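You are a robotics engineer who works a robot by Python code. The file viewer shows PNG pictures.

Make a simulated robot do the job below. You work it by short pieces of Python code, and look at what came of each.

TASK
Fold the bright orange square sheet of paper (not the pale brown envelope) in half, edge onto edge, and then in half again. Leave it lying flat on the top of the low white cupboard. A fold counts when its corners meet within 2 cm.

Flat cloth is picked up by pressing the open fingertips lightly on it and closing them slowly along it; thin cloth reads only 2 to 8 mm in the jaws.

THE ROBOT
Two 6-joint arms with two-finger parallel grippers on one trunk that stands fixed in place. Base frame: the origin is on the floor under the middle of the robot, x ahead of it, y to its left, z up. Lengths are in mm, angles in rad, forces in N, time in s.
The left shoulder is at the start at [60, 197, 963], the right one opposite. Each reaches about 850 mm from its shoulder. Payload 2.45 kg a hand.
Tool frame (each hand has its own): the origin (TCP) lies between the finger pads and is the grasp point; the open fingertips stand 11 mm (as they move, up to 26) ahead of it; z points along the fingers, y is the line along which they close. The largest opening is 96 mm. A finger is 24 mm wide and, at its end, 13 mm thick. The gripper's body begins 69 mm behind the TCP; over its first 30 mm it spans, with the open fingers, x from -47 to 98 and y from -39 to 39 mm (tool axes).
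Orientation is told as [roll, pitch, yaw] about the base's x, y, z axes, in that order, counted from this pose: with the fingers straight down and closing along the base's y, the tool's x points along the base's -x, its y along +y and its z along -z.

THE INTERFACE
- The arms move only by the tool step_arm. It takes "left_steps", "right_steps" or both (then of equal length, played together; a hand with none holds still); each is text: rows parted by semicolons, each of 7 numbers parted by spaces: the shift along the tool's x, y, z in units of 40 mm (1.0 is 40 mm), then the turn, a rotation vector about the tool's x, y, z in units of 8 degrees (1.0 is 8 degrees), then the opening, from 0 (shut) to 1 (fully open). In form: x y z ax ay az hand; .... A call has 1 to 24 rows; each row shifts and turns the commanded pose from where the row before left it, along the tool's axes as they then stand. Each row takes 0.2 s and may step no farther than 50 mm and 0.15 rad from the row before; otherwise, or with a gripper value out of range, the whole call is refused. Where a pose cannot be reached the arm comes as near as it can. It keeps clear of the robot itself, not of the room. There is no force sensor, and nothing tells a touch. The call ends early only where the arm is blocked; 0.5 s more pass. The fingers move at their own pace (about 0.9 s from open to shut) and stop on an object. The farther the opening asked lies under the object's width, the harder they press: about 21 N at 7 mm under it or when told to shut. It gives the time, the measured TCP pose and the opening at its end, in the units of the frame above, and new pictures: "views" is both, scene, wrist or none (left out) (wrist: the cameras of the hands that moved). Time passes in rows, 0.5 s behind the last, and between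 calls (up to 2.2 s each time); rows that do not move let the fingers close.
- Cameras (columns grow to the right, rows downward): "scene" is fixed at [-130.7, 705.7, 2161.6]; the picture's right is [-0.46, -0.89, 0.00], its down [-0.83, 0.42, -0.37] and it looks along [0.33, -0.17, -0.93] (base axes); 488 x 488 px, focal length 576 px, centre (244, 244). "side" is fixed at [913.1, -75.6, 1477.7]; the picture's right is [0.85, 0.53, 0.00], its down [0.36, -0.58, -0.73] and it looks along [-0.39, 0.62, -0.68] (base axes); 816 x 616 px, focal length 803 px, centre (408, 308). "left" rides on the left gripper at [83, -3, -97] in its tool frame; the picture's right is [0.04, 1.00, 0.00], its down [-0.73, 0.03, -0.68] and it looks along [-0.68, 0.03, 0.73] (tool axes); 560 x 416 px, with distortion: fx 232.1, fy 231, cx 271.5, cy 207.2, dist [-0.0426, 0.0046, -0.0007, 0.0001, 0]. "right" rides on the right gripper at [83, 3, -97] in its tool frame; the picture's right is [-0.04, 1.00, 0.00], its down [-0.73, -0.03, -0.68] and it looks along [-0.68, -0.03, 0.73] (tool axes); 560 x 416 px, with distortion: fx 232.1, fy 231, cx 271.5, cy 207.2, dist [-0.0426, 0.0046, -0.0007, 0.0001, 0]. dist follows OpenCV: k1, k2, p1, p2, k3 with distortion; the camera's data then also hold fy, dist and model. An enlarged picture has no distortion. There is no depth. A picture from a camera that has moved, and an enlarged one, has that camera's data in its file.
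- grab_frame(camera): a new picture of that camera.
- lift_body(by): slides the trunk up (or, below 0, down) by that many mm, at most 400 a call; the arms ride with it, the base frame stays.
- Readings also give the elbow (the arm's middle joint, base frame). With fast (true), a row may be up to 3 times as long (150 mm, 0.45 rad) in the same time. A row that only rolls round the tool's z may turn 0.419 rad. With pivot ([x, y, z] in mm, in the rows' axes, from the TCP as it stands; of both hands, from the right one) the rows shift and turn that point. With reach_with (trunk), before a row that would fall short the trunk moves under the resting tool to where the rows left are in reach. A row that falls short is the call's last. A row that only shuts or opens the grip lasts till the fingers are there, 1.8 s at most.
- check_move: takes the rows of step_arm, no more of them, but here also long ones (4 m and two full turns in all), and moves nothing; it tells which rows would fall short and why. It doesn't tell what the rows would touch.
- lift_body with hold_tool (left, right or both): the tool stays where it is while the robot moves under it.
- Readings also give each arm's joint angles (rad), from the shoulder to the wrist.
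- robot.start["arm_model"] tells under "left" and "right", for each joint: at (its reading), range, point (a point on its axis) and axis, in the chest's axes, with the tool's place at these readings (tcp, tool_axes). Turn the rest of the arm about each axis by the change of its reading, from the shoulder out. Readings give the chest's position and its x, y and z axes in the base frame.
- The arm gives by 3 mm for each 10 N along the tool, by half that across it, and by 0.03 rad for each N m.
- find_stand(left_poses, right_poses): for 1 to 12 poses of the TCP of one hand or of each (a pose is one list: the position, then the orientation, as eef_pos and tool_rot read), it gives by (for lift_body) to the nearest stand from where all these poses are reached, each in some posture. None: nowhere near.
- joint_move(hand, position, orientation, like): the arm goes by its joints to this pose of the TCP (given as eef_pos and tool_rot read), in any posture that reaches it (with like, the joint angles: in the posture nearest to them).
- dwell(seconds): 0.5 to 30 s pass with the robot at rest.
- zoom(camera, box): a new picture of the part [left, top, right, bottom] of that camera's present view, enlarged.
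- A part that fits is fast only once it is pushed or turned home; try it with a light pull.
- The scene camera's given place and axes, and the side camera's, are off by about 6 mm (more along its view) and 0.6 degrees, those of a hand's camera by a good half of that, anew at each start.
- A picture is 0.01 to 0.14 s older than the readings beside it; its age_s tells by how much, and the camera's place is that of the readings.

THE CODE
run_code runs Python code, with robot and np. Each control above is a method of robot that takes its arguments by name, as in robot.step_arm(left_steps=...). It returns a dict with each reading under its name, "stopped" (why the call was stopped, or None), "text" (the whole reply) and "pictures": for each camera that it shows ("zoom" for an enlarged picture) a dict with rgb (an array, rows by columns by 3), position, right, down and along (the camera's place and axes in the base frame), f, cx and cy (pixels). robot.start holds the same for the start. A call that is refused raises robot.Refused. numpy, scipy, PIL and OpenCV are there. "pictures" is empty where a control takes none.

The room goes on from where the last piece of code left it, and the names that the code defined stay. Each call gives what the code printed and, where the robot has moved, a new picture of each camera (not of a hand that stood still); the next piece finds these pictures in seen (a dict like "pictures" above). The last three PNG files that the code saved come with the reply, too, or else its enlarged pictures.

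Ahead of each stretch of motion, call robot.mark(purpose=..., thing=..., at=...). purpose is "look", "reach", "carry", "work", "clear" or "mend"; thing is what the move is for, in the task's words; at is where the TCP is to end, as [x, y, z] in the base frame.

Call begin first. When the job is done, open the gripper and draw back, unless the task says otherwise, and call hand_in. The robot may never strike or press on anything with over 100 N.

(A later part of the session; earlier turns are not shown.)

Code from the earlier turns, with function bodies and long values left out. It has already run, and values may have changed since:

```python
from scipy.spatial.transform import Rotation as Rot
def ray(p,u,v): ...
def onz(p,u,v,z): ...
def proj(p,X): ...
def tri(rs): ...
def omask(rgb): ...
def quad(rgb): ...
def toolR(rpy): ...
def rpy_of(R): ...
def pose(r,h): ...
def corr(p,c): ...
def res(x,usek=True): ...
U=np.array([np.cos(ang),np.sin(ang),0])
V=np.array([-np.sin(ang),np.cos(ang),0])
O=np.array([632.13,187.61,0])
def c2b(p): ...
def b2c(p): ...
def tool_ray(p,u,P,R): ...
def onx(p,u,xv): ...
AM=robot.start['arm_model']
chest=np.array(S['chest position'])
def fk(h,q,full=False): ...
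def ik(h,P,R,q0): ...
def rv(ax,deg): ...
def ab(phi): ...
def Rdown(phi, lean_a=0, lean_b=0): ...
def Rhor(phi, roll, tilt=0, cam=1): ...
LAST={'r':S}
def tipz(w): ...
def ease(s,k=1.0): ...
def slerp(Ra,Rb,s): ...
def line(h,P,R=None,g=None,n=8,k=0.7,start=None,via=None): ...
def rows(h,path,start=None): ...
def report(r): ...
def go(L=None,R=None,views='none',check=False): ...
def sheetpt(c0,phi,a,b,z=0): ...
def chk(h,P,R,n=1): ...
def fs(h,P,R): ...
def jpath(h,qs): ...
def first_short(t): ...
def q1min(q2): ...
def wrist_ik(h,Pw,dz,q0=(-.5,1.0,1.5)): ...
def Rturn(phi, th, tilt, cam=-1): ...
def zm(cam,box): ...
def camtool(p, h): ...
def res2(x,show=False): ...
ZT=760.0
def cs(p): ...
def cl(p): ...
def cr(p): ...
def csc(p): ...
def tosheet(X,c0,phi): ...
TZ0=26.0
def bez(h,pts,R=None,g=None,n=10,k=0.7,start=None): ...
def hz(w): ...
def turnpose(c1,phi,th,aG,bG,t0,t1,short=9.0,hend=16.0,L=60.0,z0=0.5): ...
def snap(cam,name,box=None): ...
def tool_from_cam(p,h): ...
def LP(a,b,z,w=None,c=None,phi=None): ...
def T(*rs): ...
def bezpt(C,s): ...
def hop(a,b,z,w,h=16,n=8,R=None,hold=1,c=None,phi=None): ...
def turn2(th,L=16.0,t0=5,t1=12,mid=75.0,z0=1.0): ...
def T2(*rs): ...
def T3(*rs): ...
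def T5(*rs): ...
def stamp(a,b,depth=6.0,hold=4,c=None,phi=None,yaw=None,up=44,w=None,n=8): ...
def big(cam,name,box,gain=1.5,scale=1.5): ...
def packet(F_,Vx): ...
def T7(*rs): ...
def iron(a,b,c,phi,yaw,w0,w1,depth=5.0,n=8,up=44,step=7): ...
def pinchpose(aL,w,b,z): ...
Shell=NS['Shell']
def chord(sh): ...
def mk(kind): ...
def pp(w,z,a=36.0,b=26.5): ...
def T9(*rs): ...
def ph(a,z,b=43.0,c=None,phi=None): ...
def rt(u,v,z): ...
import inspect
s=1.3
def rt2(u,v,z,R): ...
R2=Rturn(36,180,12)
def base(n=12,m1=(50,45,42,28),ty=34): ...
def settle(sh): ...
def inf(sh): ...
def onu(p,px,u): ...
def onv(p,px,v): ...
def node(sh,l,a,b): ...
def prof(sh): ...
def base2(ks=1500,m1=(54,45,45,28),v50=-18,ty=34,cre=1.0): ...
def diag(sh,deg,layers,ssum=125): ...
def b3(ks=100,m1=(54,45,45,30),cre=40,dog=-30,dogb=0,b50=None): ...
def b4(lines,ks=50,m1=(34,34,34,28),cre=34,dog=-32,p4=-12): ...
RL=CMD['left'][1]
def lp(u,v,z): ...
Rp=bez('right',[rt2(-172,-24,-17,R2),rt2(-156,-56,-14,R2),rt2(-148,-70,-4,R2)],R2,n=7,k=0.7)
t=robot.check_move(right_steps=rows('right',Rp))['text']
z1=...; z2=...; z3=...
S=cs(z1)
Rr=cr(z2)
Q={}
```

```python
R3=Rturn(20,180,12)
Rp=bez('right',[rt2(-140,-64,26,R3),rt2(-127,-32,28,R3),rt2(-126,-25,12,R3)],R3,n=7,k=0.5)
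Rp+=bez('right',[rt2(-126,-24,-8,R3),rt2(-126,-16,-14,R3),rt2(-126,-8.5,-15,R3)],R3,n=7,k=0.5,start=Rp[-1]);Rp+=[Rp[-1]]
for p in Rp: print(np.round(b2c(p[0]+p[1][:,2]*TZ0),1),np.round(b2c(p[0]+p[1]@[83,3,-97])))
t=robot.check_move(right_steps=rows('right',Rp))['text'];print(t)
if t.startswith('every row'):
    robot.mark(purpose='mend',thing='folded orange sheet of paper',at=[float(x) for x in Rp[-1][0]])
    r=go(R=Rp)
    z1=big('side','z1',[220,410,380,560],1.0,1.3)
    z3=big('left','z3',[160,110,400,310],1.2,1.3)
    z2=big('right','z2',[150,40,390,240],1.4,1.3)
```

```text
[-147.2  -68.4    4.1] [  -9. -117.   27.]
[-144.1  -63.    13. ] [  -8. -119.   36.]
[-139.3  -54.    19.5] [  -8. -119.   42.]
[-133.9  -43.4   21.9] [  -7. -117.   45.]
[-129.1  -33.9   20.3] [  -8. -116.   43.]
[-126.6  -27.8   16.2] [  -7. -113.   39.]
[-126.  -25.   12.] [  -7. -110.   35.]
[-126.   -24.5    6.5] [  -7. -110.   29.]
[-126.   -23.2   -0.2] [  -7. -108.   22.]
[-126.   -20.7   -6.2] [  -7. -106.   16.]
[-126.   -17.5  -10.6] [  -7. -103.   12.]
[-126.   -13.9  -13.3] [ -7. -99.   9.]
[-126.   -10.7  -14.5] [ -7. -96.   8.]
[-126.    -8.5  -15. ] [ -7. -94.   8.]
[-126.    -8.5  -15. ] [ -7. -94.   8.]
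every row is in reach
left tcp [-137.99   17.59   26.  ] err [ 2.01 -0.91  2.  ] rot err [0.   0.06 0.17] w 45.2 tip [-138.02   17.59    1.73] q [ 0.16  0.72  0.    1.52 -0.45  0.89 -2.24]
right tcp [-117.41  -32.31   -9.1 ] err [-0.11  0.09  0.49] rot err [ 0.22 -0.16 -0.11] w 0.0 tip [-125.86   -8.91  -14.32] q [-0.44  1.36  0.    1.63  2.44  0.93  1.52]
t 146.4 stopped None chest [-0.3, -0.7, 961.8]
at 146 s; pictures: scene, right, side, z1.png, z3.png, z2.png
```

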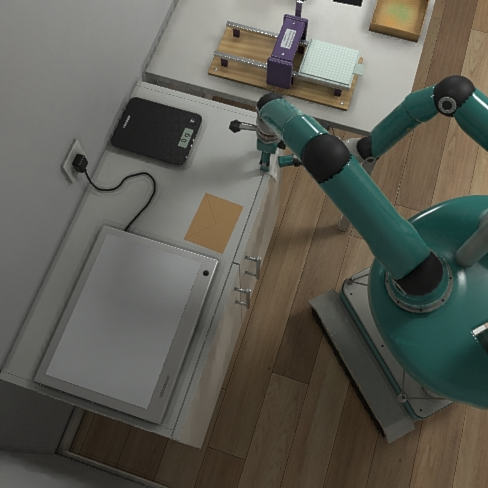

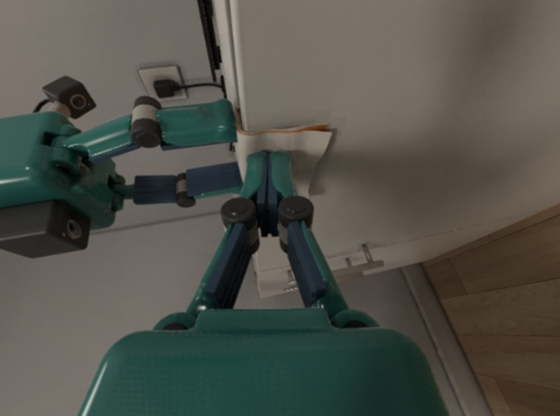

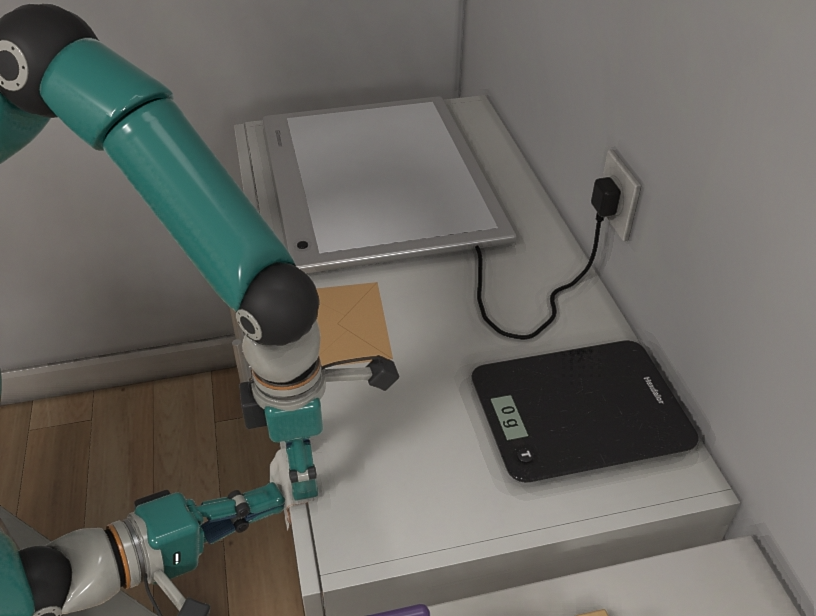

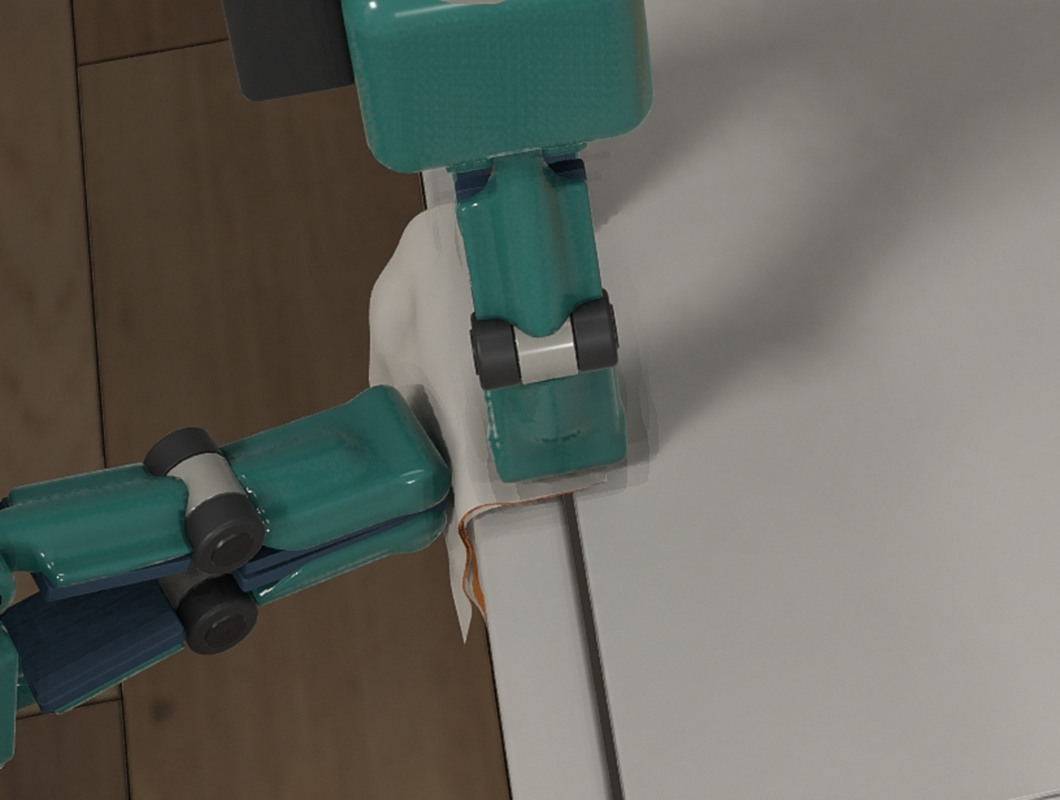

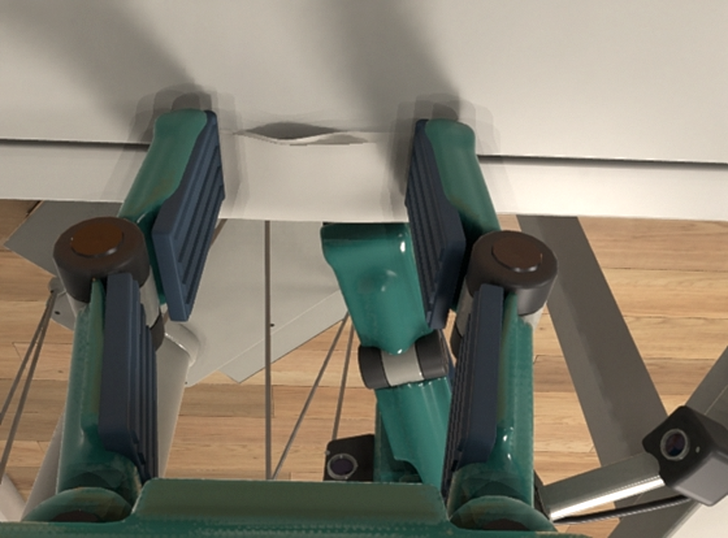

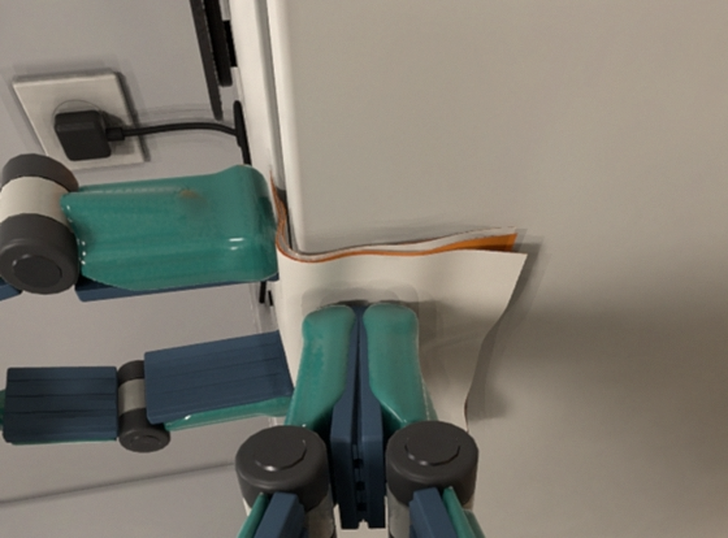

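```python
R4=Rturn(26,180,12)
Rp=bez('right',[rt2(-124,-24,-15,R3),rt2(-126,-58,-10,R4),rt2(-132,-74,4,R4)],R4,n=7,k=0.7)
t=robot.check_move(right_steps=rows('right',Rp))['text'];print(t)
if t.startswith('every row'):
    robot.mark(purpose='clear',thing='folded orange sheet of paper',at=[float(x) for x in Rp[-1][0]])
    r=go(R=Rp)
    z1=big('side','z1',[220,410,380,560],1.0,1.3)
    z3=big('left','z3',[160,110,400,310],1.2,1.3)
    z2=big('right','z2',[180,10,390,180],1.4,1.3)
```

```text
every row is in reach
left tcp [-137.92   17.52   25.9 ] err [ 2.08 -0.98  1.9 ] rot err [0.   0.06 0.11] w 45.2 tip [-137.95   17.52    1.63] q [ 0.16  0.72  0.    1.52 -0.45  0.89 -2.24]
right tcp [-121.61  -96.15    8.7 ] err [-0.76  0.7  -0.71] rot err [ 0.16 -0.11 -0.27] w 0.0 tip [-132.4   -73.74    3.46] q [-0.37  1.23  0.    1.87  2.31  1.01  1.47]
t 148.1 stopped None chest [0.0, -0.6, 961.8]
at 148 s; pictures: scene, right, side, z1.png, z3.png, z2.png
```

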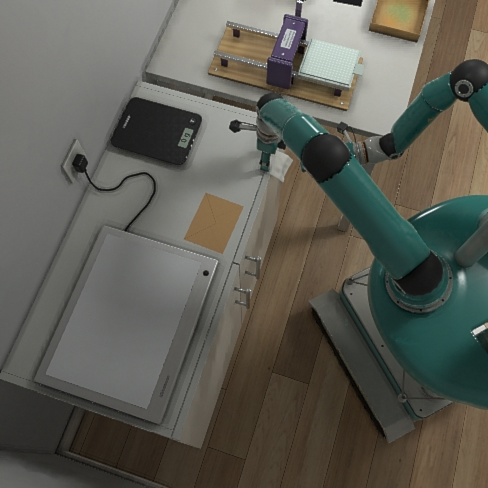

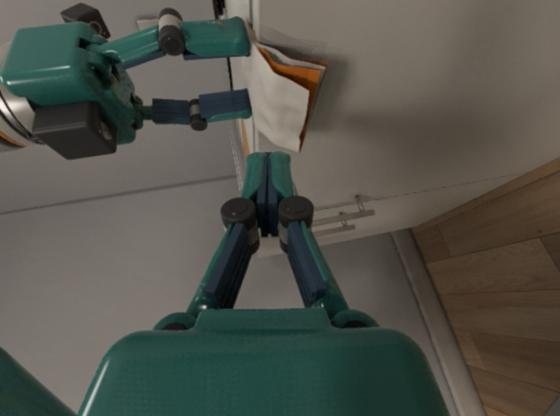

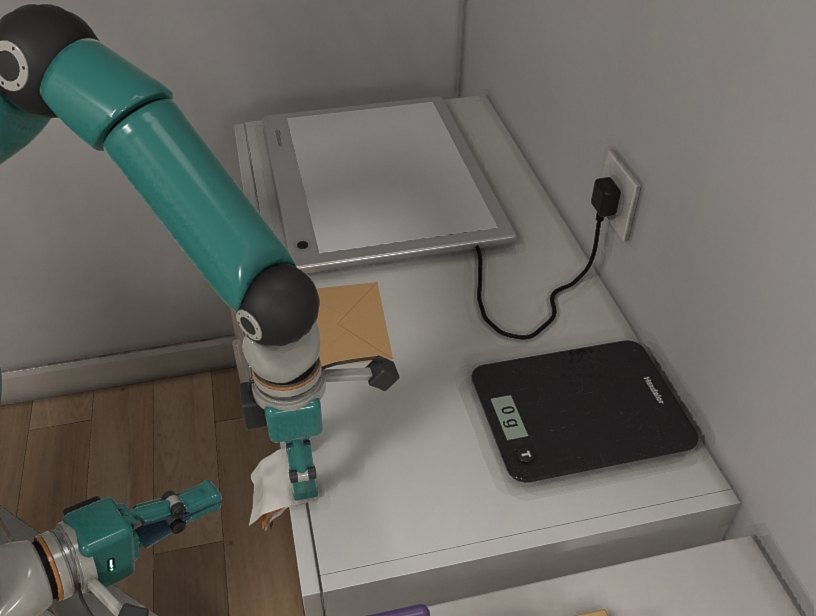

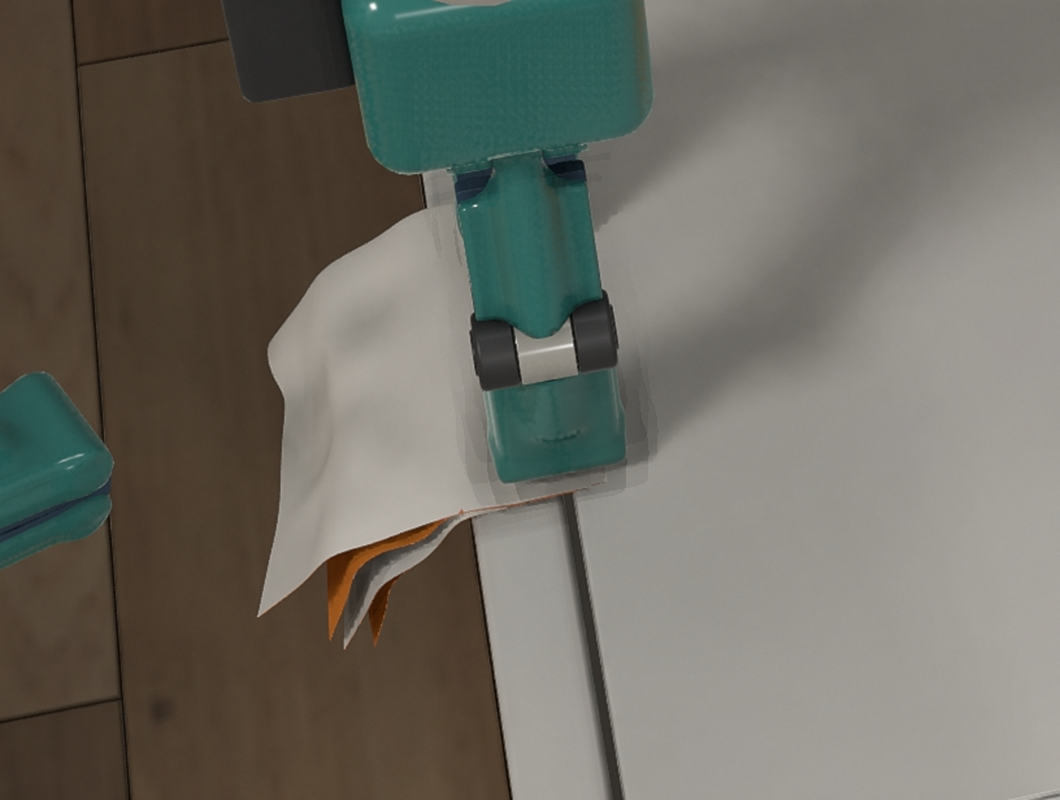

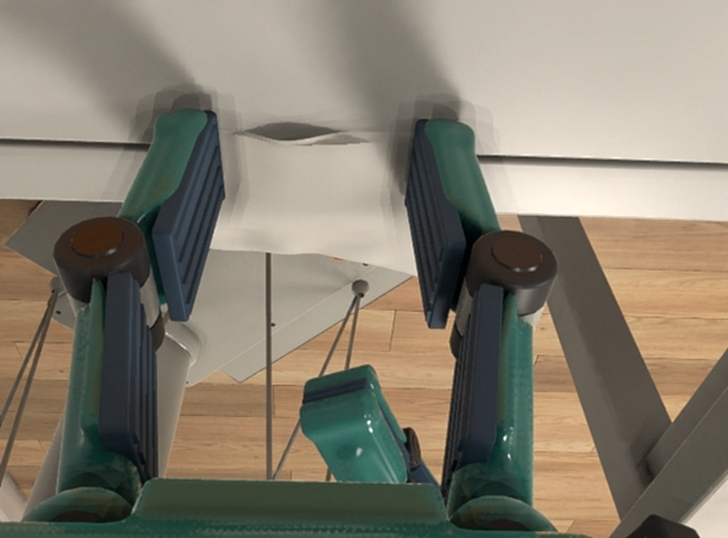

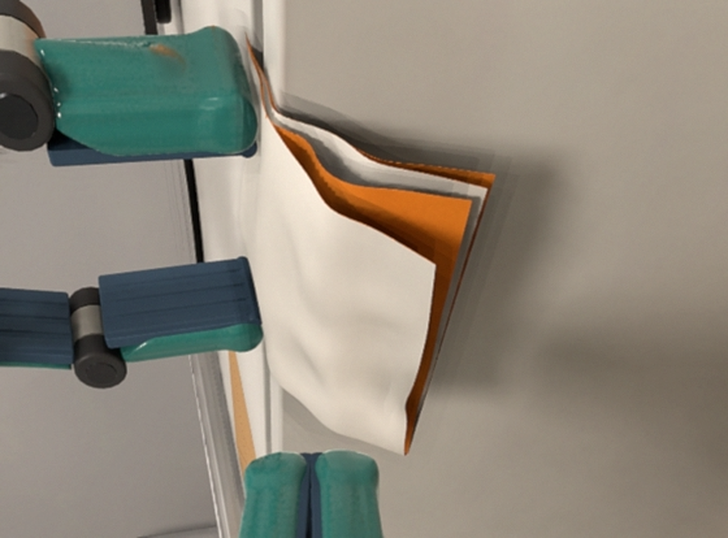

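```python
S=cs(z1);Rr=cr(z2);Lc=cl(z3);Q={}
for k,(a_,b_) in {'P4':((257,618),(436,265)),'P1':((375,648),(496,174)),'P3':((330,641),(472,200)),'P2':((344,650),(488,188)),'crease':((268,356),(407,455)),'P4k':((330,556),(333,208)),'P3k':((355,565),(335,178)),'P2k':((375,575),(365,160)),'crk':((320,274),(335,428))}.items():
    X,e=tri([ray(S,a_[0]/s,a_[1]/s),ray(Rr,b_[0]/s,b_[1]/s)]);x=b2c(X);Q[k]=x;print(k,np.round(x,1),np.round(e,1),np.round(np.degrees(np.arctan2(-x[2]-0.5,-x[1])),1))
print(np.linalg.norm(Q['P4']-Q['P1']),np.linalg.norm(Q['P4']-Q['P3']))
```

```text
P4 [-104.2  -44.7  -22.7] [0.1 0.1] 26.4
P1 [-103.9  -23.8  -40.4] [0.1 0.1] 59.3
P3 [-102.4  -31.8  -32.8] [0.1 0.1] 45.4
P2 [-102.1  -29.6  -36.5] [0. 0.] 50.6
crease [-172.3  -38.2  -31. ] [0.6 0.6] 38.7
P4k [-104.2  -28.4   -7.1] [0.2 0.2] 13.1
P3k [-101.8  -23.9   -8.3] [0.2 0.2] 18.0
P2k [-102.1  -20.4  -14.5] [0.9 0.9] 34.4
crk [-176.6  -24.1  -13.8] [0.3 0.3] 28.8
27.41903505795112 16.39755053728665
at 148 s; pictures: none, as the robot has not moved
```

```python
def b5(m2,m1,c2=29,c1=34,ks=50,dog=-32,p4=-12):
    sh=Shell(n=12,D=330,ty=34,t=.8);sh.ks=ks
    sh.setline('b',12.5,p4,(3,),(35,80))
    for l in range(4):
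        sh.setline('b',25,m1[l],(l,));sh.setline('b',25,c1,(l,),(-1,13))
        sh.setline('b',50,m2[l],(l,));sh.setline('b',50,c2,(l,),(-1,13))
    sh.setline('a',25,20,(0,1),(55,80));sh.setline('a',12.5,-12,(0,1),(55,80));sh.setline('a',37.5,-12,(0,1),(55,80))
    sh.setline('a',25,12,(2,3),(55,80))
    diag(sh,dog,(2,3))
    return settle(sh)
for ks in (50,100):
  for nm,m2,m1,c2,c1 in [('unflattened',(45,38,28,14),(40,38,38,30),29,34),('flattened',(34,34,28,14),(34,34,34,30),29,34),('ridden up',(19,19,19,14),(34,34,34,30),19,34),('ridden 25',(25,25,25,14),(34,34,34,30),25,34),('P4 better',(34,34,34,30),(34,34,34,30),29,34)]:
    sh=b5(m2,m1,c2,c1,ks);print(ks,'%-12s'%nm,inf(sh),prof(sh)[0][3])
```

```text
50 unflattened  corners z [-0.  1.  5. 11.] d 11 rear 0 18 max 22 reard 18 vertex 2 mean 10.8 [11, 16, 22, 21, 20, 20, 18]
50 flattened    corners z [-0.  1.  5. 11.] d 11 rear 0 17 max 21 reard 17 vertex 2 mean 9.8 [11, 15, 21, 20, 19, 19, 17]
50 ridden up    corners z [-0.  2.  6. 12.] d 12 rear 0 19 max 21 reard 18 vertex 2 mean 8.9 [12, 16, 21, 20, 19, 20, 19]
50 ridden 25    corners z [-0.  1.  5. 11.] d 12 rear 0 18 max 21 reard 18 vertex 2 mean 9.3 [11, 15, 21, 20, 19, 19, 18]
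50 P4 better    corners z [-0.  1.  4.  9.] d 9 rear 0 15 max 20 reard 15 vertex 2 mean 9.8 [9, 13, 19, 20, 20, 18, 15]
100 unflattened  corners z [-0.  1.  5.  9.] d 9 rear 0 17 max 20 reard 17 vertex 2 mean 10.2 [9, 13, 20, 19, 19, 18, 17]
100 flattened    corners z [-0.  1.  4.  9.] d 9 rear 0 16 max 18 reard 16 vertex 2 mean 9.2 [9, 12, 18, 18, 17, 17, 16]
100 ridden up    corners z [-0.  1.  5.  9.] d 9 rear 0 17 max 18 reard 17 vertex 2 mean 8.1 [9, 13, 18, 17, 17, 17, 17]
100 ridden 25    corners z [-0.  1.  4.  8.] d 9 rear 0 16 max 18 reard 16 vertex 2 mean 8.5 [8, 12, 18, 17, 16, 17, 16]
100 P4 better    corners z [-0.  1.  3.  6.] d 6 rear 0 14 max 18 reard 14 vertex 2 mean 9.2 [6, 10, 17, 17, 18, 16, 14]
at 148 s; pictures: none, as the robot has not moved
```

```python
Lp=line('left',lp(-139,44.5,-1.6),RL,n=7,k=0.8);Lp+=[Lp[-1]]
Lp+=bez('left',[lp(-139,44,24),lp(-139,40,34),lp(-140,24,34)],RL,n=7,k=0.7,start=Lp[-1])
t=robot.check_move(left_steps=rows('left',Lp))['text'];print(t)
if t.startswith('every row'):
    robot.mark(purpose='carry',thing='folded orange sheet of paper',at=[float(x) for x in Lp[-1][0]])
    r=go(L=Lp)
    z1=big('side','z1',[220,410,380,560],1.0,1.3)
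    z3=big('left','z3',[160,50,400,250],1.2,1.3)
    z2=big('right','z2',[160,0,370,170],1.4,1.3)
```

```text
every row is in reach
left tcp [-138.62   22.76   58.1 ] err [ 1.38 -1.24 -1.5 ] rot err [0.   0.06 0.05] w 44.7 tip [-138.64   22.76   33.77] q [ 0.14  0.68  0.    1.48 -0.42  0.97 -2.27]
right tcp [-120.12  -93.97    8.5 ] err [ 0.73  2.89 -0.91] rot err [ 0.16 -0.11 -0.15] w 0.0 tip [-130.95  -71.57    3.26] q [-0.37  1.23  0.    1.87  2.31  1.01  1.47]
t 151.5 stopped None chest [0.8, 0.3, 961.7]
at 152 s; pictures: scene, left, side, z1.png, z3.png, z2.png
```

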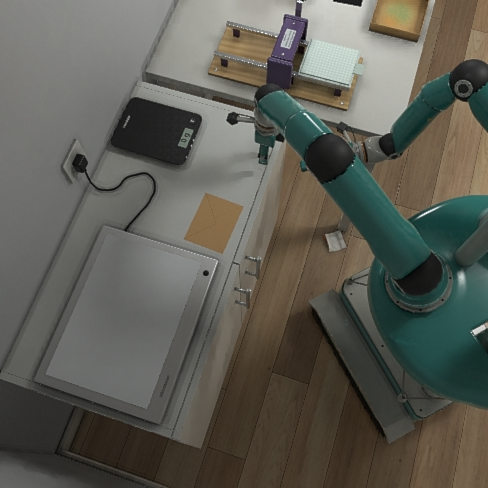

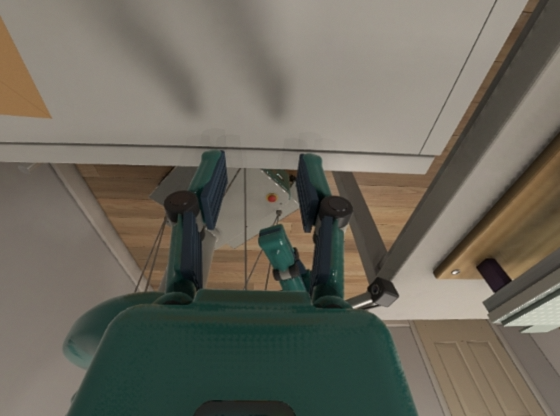

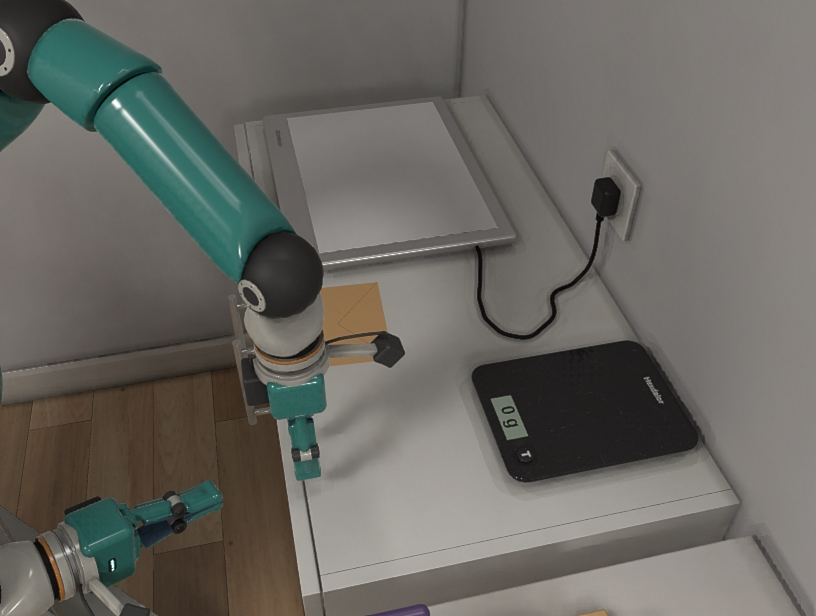

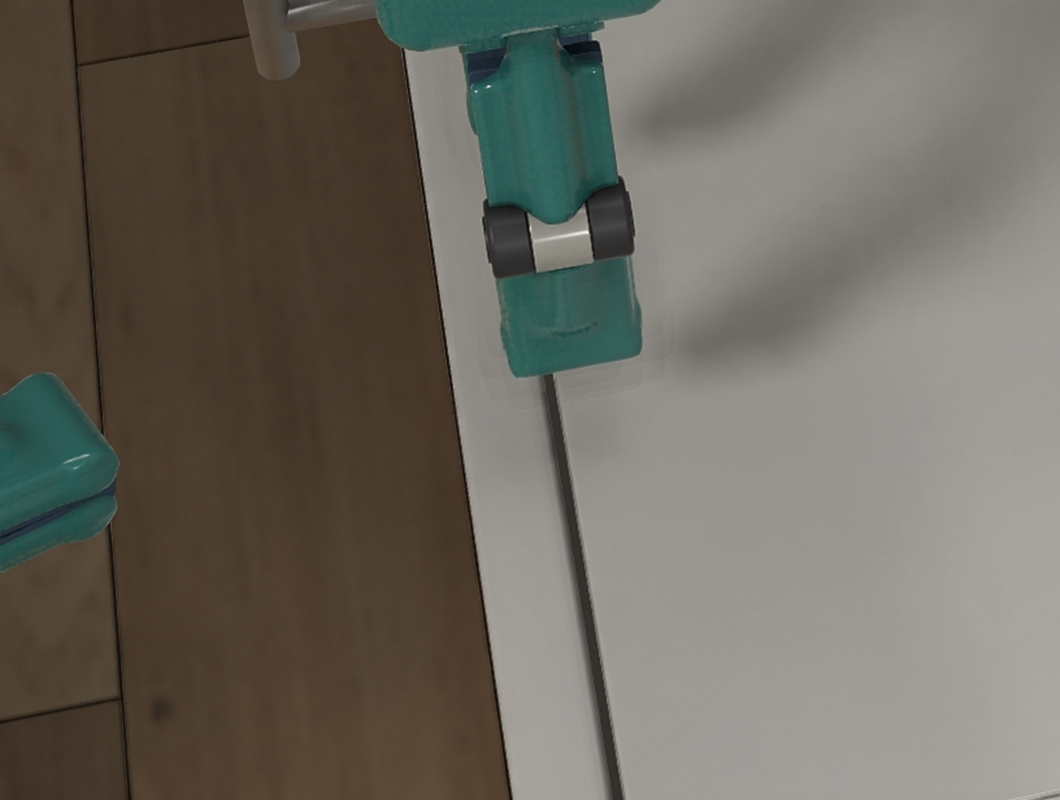

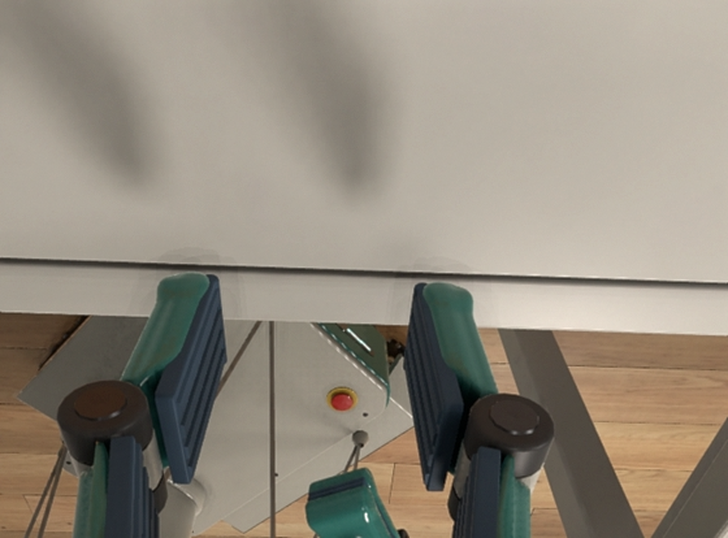

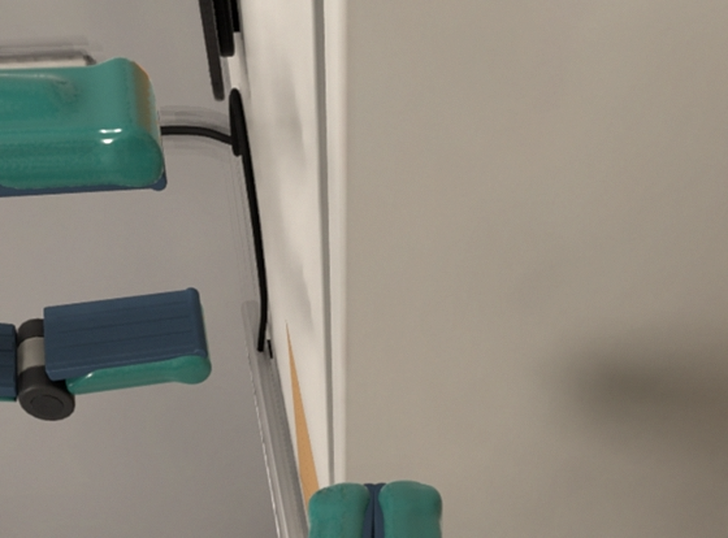

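```python
f1=big('scene','f1',[295,200,375,280],1.4,2.0)
f0=big('scene','f0',[240,100,488,440],1.4,2.0)
f3=big('left','f3',[200,150,400,300],1.3,1.5)
P=csc(f1)
print(f1['rgb'].shape)
X=onz(csc(seen['scene']),335,241,5);print(X,b2c(X))
print(robot.start['text'][:3000])
print({k:v for k,v in LAST['r'].items() if k not in('pictures','text')})
```

```text
(488, 488, 3)
[465.39   8.52   5.  ] [   8.08 -244.56 -755.  ]
time: 0.0
left_eef_pos: [319.6, 418.7, 977.8]
left_tool_rot: [0.001, 0.0, 0.0]
left_gripper_width: 96.0
left_joint angles: [0.45, -0.098, 0.0, 1.918, -0.34, 1.185, -0.342]
left_elbow: [63.6, 316.0, 1277.5]
right_eef_pos: [512.1, 90.8, 966.0]
right_tool_rot: [-0.001, 0.0, 0.003]
right_gripper_width: 96.0
right_joint angles: [-0.656, 0.93, 0.0, 0.969, -0.278, 1.466, 0.716]
right_elbow: [287.2, -88.9, 1184.1]
trunk travel left (down, up): [-438.0, 152.0]
chest position: [1.0, 0.5, 962.0]
chest axes: [[1.0, 0.0004, -0.0005], [-0.0004, 1.0, 0.0], [0.0005, 0.0, 1.0]]
{'stopped': None, 'time': 151.5, 'left_eef_pos': [549.9, 301.5, 818.1], 'left_tool_rot': [-0.001, 0.0, -2.363], 'left_gripper_width': 44.7, 'left_joint angles': [0.145, 0.677, 0.0, 1.48, -0.424, 0.974, -2.269], 'left_elbow': [295.9, 310.6, 1174.6], 'right_eef_pos': [480.7, 205.7, 768.5], 'right_tool_rot': [-1.363, 0.003, 2.81], 'right_gripper_width': 0.0, 'right_joint angles': [-0.374, 1.234, 0.0, 1.871, 2.307, 1.011, 1.468], 'right_elbow': [366.8, -109.4, 1076.7], "left joints allow a turn about the tool's z of": [0.698, -5.236], 'trunk travel left (down, up)': [-438.0, 152.0], 'chest position': [0.8, 0.3, 961.7], 'chest axes': [[1.0, 0.0, -0.0008], [0.0, 1.0, 0.0], [0.0008, 0.0, 1.0]]}
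at 152 s; pictures: f1.png, f0.png, f3.png
```

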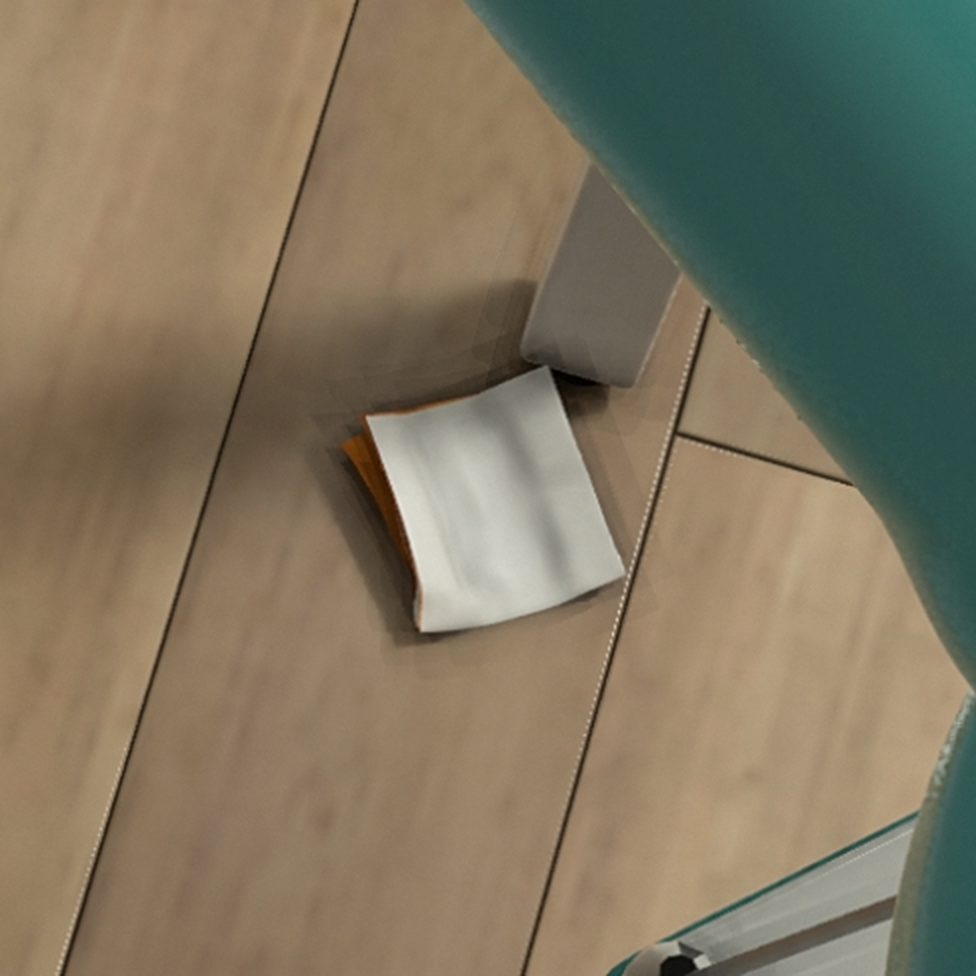

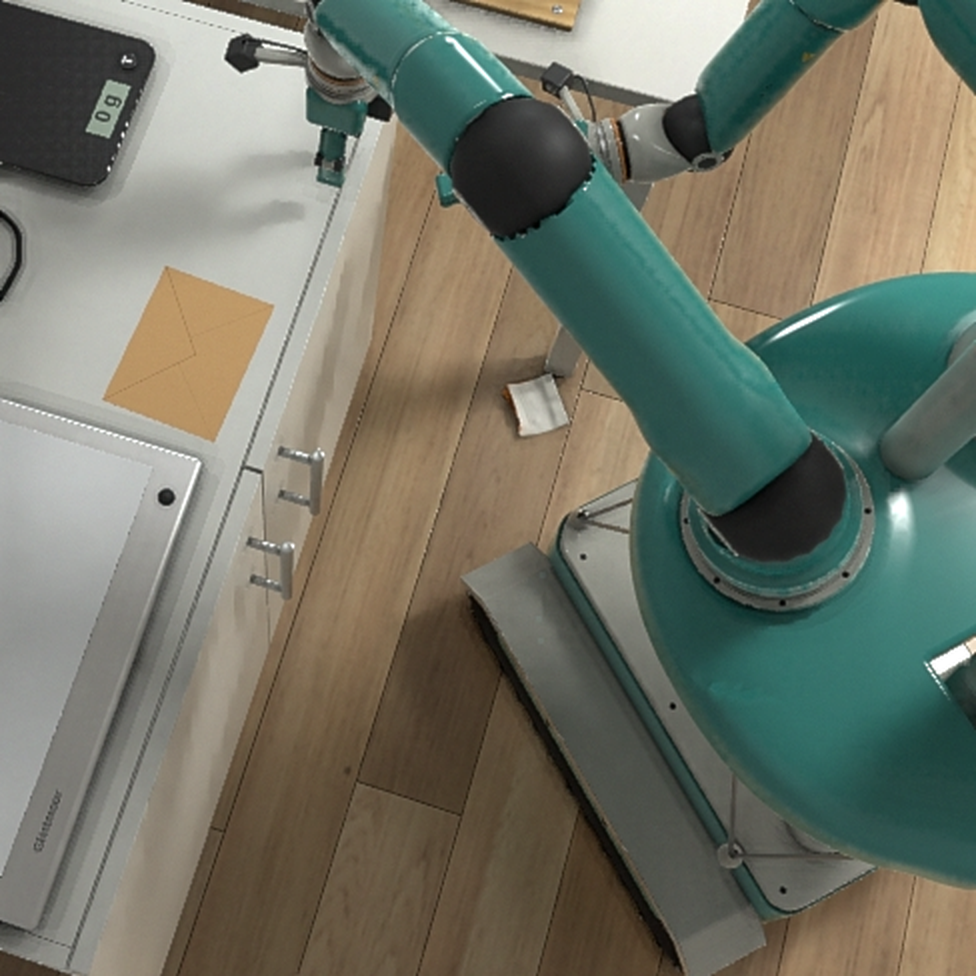

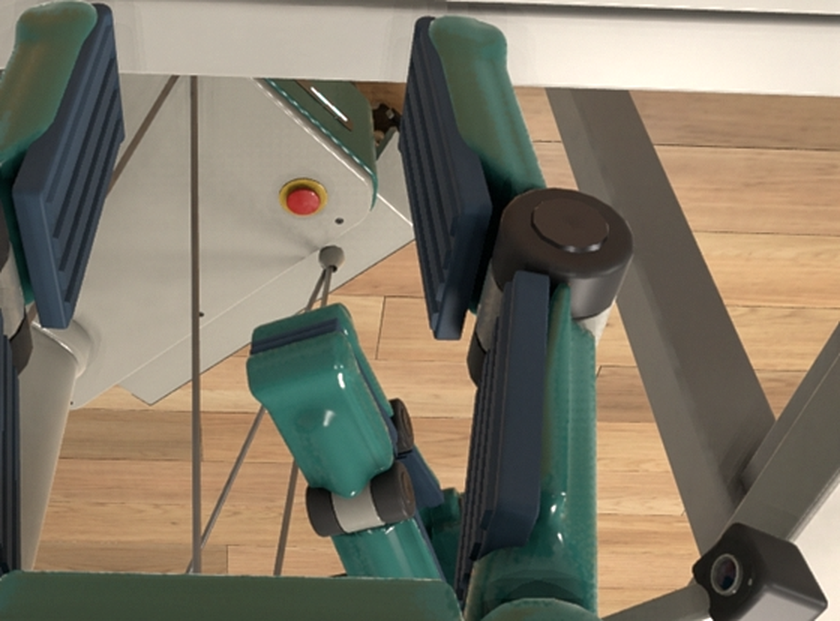

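```python
P=csc(f1)
for k,(px,z) in {'corner top':((366,416),22),'corner low':((343,445),6),'crease front':((421,632),14),'vertex':((625,572),14),'rear free':((550,367),14),'leg a':((522,357),12),'leg b':((632,388),12)}.items():
    X=onz(P,px[0]/2,px[1]/2,z);print(k,np.round(X,1),np.round(b2c(X)[:2],1))
P0=csc(f0)
for k,(px,z) in {'table corner':((718,118),760),'table edge':((460,30),760),'table front':((750,5),760),'base plate corner':((532,545),20),'base plate c2':((463,580),20),'base top corner':((560,520),200),'handle':((318,452),690),'handle2':((288,595),610),'cupb foot':((372,345),0)}.items():
    X=onz(P0,px[0]/2,px[1]/2,z);print(k,np.round(X,1),np.round(b2c(X)[:2],1))
print('O',O,U,V)
for nm,p in [('L sh',(60,197,0)),('R sh',(60,-197,0)),('origin',(0,0,0))]: print(nm,np.round(b2c(p)[:2]))
for h in ('left','right'):
    print(h,{k:np.round(v,3).tolist() if not isinstance(v,str) else v for k,v in AM[h].items()} if isinstance(AM[h],dict) else AM[h])
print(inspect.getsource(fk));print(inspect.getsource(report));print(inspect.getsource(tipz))
```

```text
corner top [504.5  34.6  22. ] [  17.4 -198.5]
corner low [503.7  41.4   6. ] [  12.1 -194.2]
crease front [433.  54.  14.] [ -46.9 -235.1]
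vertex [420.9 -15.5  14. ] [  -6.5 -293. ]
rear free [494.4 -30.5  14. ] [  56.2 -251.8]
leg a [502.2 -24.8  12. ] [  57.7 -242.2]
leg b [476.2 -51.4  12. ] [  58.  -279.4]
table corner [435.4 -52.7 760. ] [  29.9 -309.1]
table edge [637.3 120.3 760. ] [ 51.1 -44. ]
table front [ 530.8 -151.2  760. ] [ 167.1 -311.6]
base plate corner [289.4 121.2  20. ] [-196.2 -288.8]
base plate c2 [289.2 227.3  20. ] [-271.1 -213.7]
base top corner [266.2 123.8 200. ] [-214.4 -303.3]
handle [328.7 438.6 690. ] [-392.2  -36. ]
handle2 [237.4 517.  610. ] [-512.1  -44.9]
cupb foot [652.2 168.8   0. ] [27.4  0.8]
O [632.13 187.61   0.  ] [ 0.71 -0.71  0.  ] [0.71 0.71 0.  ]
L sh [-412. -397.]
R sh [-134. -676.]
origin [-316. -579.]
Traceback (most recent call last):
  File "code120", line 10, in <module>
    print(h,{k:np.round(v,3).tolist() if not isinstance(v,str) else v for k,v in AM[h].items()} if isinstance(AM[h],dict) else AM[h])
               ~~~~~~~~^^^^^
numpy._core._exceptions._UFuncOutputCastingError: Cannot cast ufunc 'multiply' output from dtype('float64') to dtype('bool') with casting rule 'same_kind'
at 152 s; pictures: none, as the robot has not moved
```

```python
print(AM['left']);print(AM['right'])
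g0=snap('scene','g0');g1=snap('right','g1');g2=snap('left','g2')
```

```text
{'at': [0.45064, -0.09791, 0.0, 1.91812, -0.33982, 1.18473, -0.34278], 'range': [[-2.25147, 2.25147], [-1.46608, 2.05949], [0.0, 0.0], [0.03491, 2.56563], [-2.86234, 2.86234], [-2.00713, 2.00713], [-3.00197, 3.00197]], 'point': [[59.6, 142.9, -147.0], [59.5, 197.2, 1.5], [50.6, 227.4, 96.9], [61.7, 313.6, 317.4], [149.2, 357.5, 314.1], [318.4, 417.9, 241.1], [318.4, 418.0, 171.1]], 'axis': [[-0.0005, 0.3429, 0.9394], [-0.4354, 0.8456, -0.3089], [0.0, 0.0, 0.0], [-0.4354, 0.8456, -0.3089], [-0.8725, -0.3118, 0.3761], [-0.3366, 0.9417, 0.0], [-0.0004, -0.0001, 1.0]], 'slides': [False, False, False, False, False, False, False], 'tcp': [318.5, 418.0, 19.5], 'tool_axes': [[-1.0, -0.0005, -0.0004], [-0.0005, 1.0, 0.0001], [0.0004, 0.0001, -1.0]]}
{'at': [-0.65607, 0.93061, 0.0, 0.96866, -0.27663, 1.46555, 0.71576], 'range': [[-2.25147, 2.25147], [-1.46608, 2.05949], [0.0, 0.0], [0.03491, 2.56563], [-2.86234, 2.86234], [-2.00713, 2.00713], [-3.00197, 3.00197]], 'point': [[59.6, -143.0, -147.0], [59.5, -197.2, 1.5], [123.3, -171.7, 74.8], [289.0, -90.1, 223.4], [366.5, -35.4, 247.8], [511.9, 91.2, 227.5], [512.0, 91.2, 157.5]], 'axis': [[0.0005, 0.3429, -0.9394], [-0.6102, 0.7443, 0.2714], [0.0, 0.0, 0.0], [-0.6102, 0.7443, 0.2714], [0.7501, 0.653, -0.1046], [-0.6567, 0.7542, -0.0002], [0.0005, 0.0002, -1.0]], 'slides': [False, False, False, False, False, False, False], 'tcp': [512.0, 91.3, 5.9], 'tool_axes': [[-1.0, -0.0006, -0.0005], [-0.0006, 1.0, 0.0002], [0.0005, 0.0002, -1.0]]}
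at 152 s; pictures: g0.png, g1.png, g2.png
```

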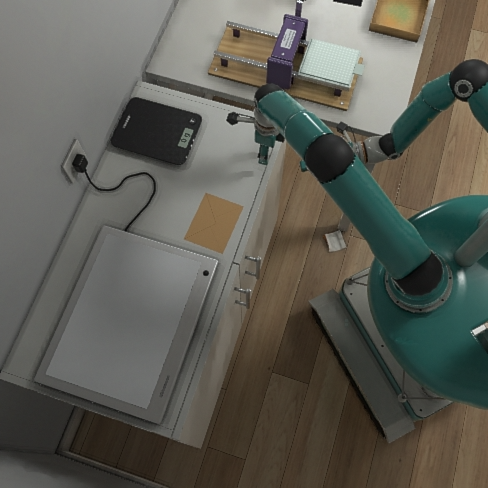

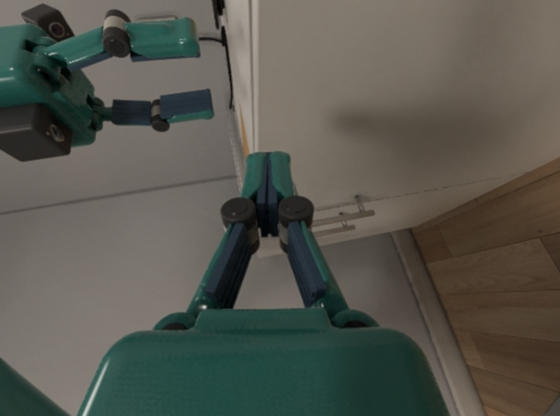

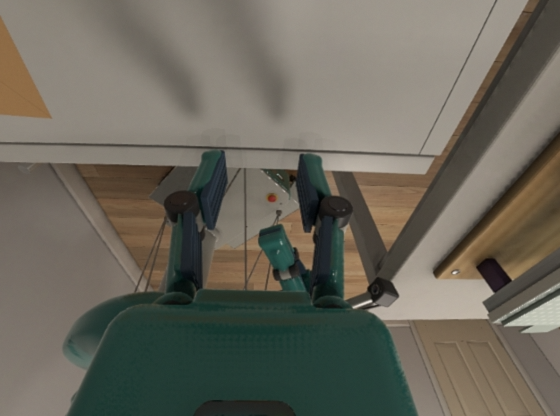

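```python
def b6(m2,m1,c2=29,c1=34,ks=50,dog=-32,p4=-12):
    sh=Shell(n=12,D=330,ty=34,t=.8);sh.ks=ks
    sh.setline('b',12.5,-p4,(0,),(35,80))
    for l in range(4):
        sh.setline('b',25,-m1[l],(3-l,));sh.setline('b',25,-c1,(3-l,),(-1,13))
        sh.setline('b',50,-m2[l],(3-l,));sh.setline('b',50,-c2,(3-l,),(-1,13))
    sh.setline('a',25,-20,(2,3),(55,80));sh.setline('a',12.5,12,(2,3),(55,80));sh.setline('a',37.5,12,(2,3),(55,80))
    sh.setline('a',25,-12,(0,1),(55,80))
    diag(sh,-dog,(0,1))
    return settle(sh)
for nm,m2,m1,c2,c1 in [('unflattened',(45,38,28,14),(40,38,38,30),29,34),('flattened',(34,34,28,14),(34,34,34,30),29,34),('flatter',(25,25,22,14),(25,25,25,25),22,25)]:
    sh=b6(m2,m1,c2,c1);print('U   %-12s'%nm,inf(sh),prof(sh))
    sh=b5(m2,m1,c2,c1);print('arch %-12s'%nm,inf(sh))
def Ry(yaw,lean): 
    R0=np.diag([-1.,1,-1]);return rv((0,0,1),yaw)@rv((0,1,0),-lean)@R0
def rpy(R): return Rot.from_matrix(R@np.diag([-1.,1,-1]).T).as_euler('xyz')
for lean in (0,15,25,35):
    Rg=Ry(-10,lean);Pg=np.array([450,14,18.])-Rg[:,2]*11
    print(lean,np.round(Rg[:,2],2),robot.find_stand(left_poses=[list(map(float,np.r_[Pg,rpy(Rg)]))])['text'])
```

```text
U   unflattened  corners z [11. 14. 18. 23.] d 12 rear 1 19 max 23 reard 19 vertex 13 mean 7.5 ([[11, 6, 0, 0, 0, 0, 1], [14, 7, 1, 2, 3, 3, 1], [18, 11, 4, 4, 3, 11, 19], [23, 16, 8, 9, 8, 15, 19]], [14, 8, 2, 2, 3, 8, 13])
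arch unflattened  corners z [-0.  1.  5. 11.] d 11 rear 0 18 max 22 reard 18 vertex 2 mean 10.8
U   flattened    corners z [10. 13. 17. 22.] d 11 rear 1 18 max 22 reard 17 vertex 12 mean 7.3 ([[10, 6, 0, 0, 0, 0, 1], [13, 7, 1, 2, 3, 3, 1], [17, 11, 4, 4, 4, 11, 18], [22, 16, 9, 9, 9, 15, 18]], [13, 8, 2, 3, 3, 8, 12])
arch flattened    corners z [-0.  1.  5. 11.] d 11 rear 0 17 max 21 reard 17 vertex 2 mean 9.8
U   flatter      corners z [ 8. 10. 17. 23.] d 16 rear 0 20 max 23 reard 20 vertex 10 mean 7.7 ([[8, 5, 0, 0, 1, 0, 0], [10, 7, 3, 4, 4, 3, 0], [17, 12, 8, 8, 8, 14, 20], [23, 19, 15, 15, 15, 18, 20]], [9, 6, 2, 3, 3, 7, 10])
arch flatter      corners z [-0.  2.  8. 15.] d 15 rear 1 21 max 22 reard 20 vertex 2 mean 8.9
0 [ 0.  0. -1.] by: None
15 [ 0.25 -0.04 -0.97] by: None
25 [ 0.42 -0.07 -0.91] by: None
35 [ 0.56 -0.1  -0.82] by: None
at 152 s; pictures: scene, side
```

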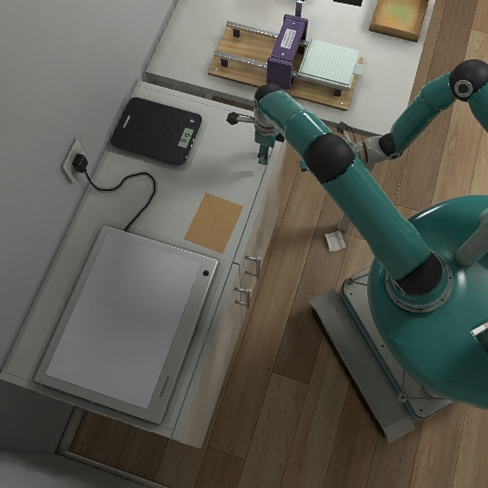

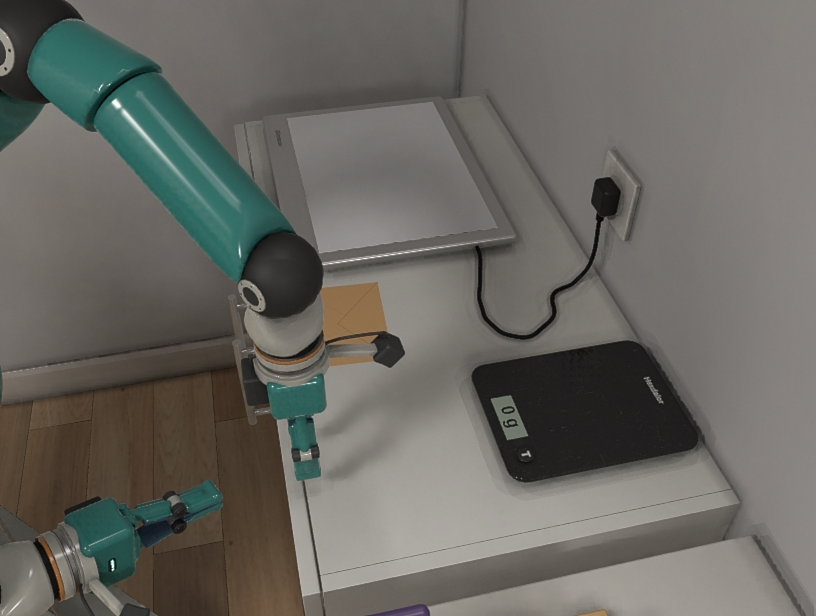

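```python
Rg=Ry(-10,25);print(np.abs(toolR(rpy(Rg))-Rg).max(),chest)
def fs(h,P,R): 
    r=robot.find_stand(**{h+'_poses':[list(map(float,np.r_[P,rpy(R)]))]});return r.get('by',r['text'])
for h in ('left','right'):
    for z in (300,200,150,100,60,30):
        print(h,z,[fs(h,np.array([x,y,z]),Ry(-10,0)) for x,y in [(450,14),(450,100),(450,200),(450,-100),(450,-200),(520,14)]])
chest0=chest.copy()
chest=chest0-[0,0,438]
for lean in (-20,0,15,25,35):
    Rg=Ry(-10,lean);Pg=np.array([450,14,18.])-Rg[:,2]*11
    q,e=ik('left',Pg,Rg,[-0.2,1.7,0,1.2,0,0.5,0]);print(lean,np.round(q,2),round(e,1),np.round(fk('left',q,True)[2][[3,5]]).tolist())
chest=chest0
```

```text
1.1102230246251565e-16 [  1.    0.5 962. ]
left 300 [None, None, -400.0, None, None, -300.0]
left 200 [None, None, -200.0, None, None, -400.0]
left 150 [None, None, -200.0, None, None, None]
left 100 [None, None, -300.0, None, None, None]
left 60 [None, None, -300.0, None, None, None]
left 30 [None, None, -300.0, None, None, None]
right 300 [-300.0, None, None, -200.0, -200.0, -400.0]
right 200 [-400.0, None, None, -300.0, -300.0, -400.0]
right 150 [-400.0, None, None, -300.0, -300.0, -400.0]
right 100 [-400.0, None, None, -400.0, -400.0, -400.0]
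right 60 [-400.0, None, None, -400.0, -400.0, -400.0]
right 30 [-400.0, None, None, -400.0, -400.0, None]
-20 [-0.18  1.75  0.    0.95 -0.4   0.91  0.4 ] 0.0 [[378.0, 110.0, 456.0], [528.0, 0.0, 237.0]]
0 [-0.2   1.59  0.    1.46 -1.13  0.38  1.14] 0.0 [[388.0, 122.0, 510.0], [450.0, 14.0, 251.0]]
15 [-0.2   1.58  0.    1.68 -2.3   0.46  2.3 ] 0.0 [[389.0, 123.0, 513.0], [391.0, 25.0, 243.0]]
25 [-0.18  1.62  0.    1.77 -2.64  0.71  2.61] 0.0 [[388.0, 123.0, 499.0], [353.0, 31.0, 229.0]]
35 [-0.16  1.69  0.    1.82  0.34 -0.97 -0.4 ] 0.0 [[385.0, 123.0, 475.0], [319.0, 37.0, 209.0]]
at 152 s; pictures: scene, side
```

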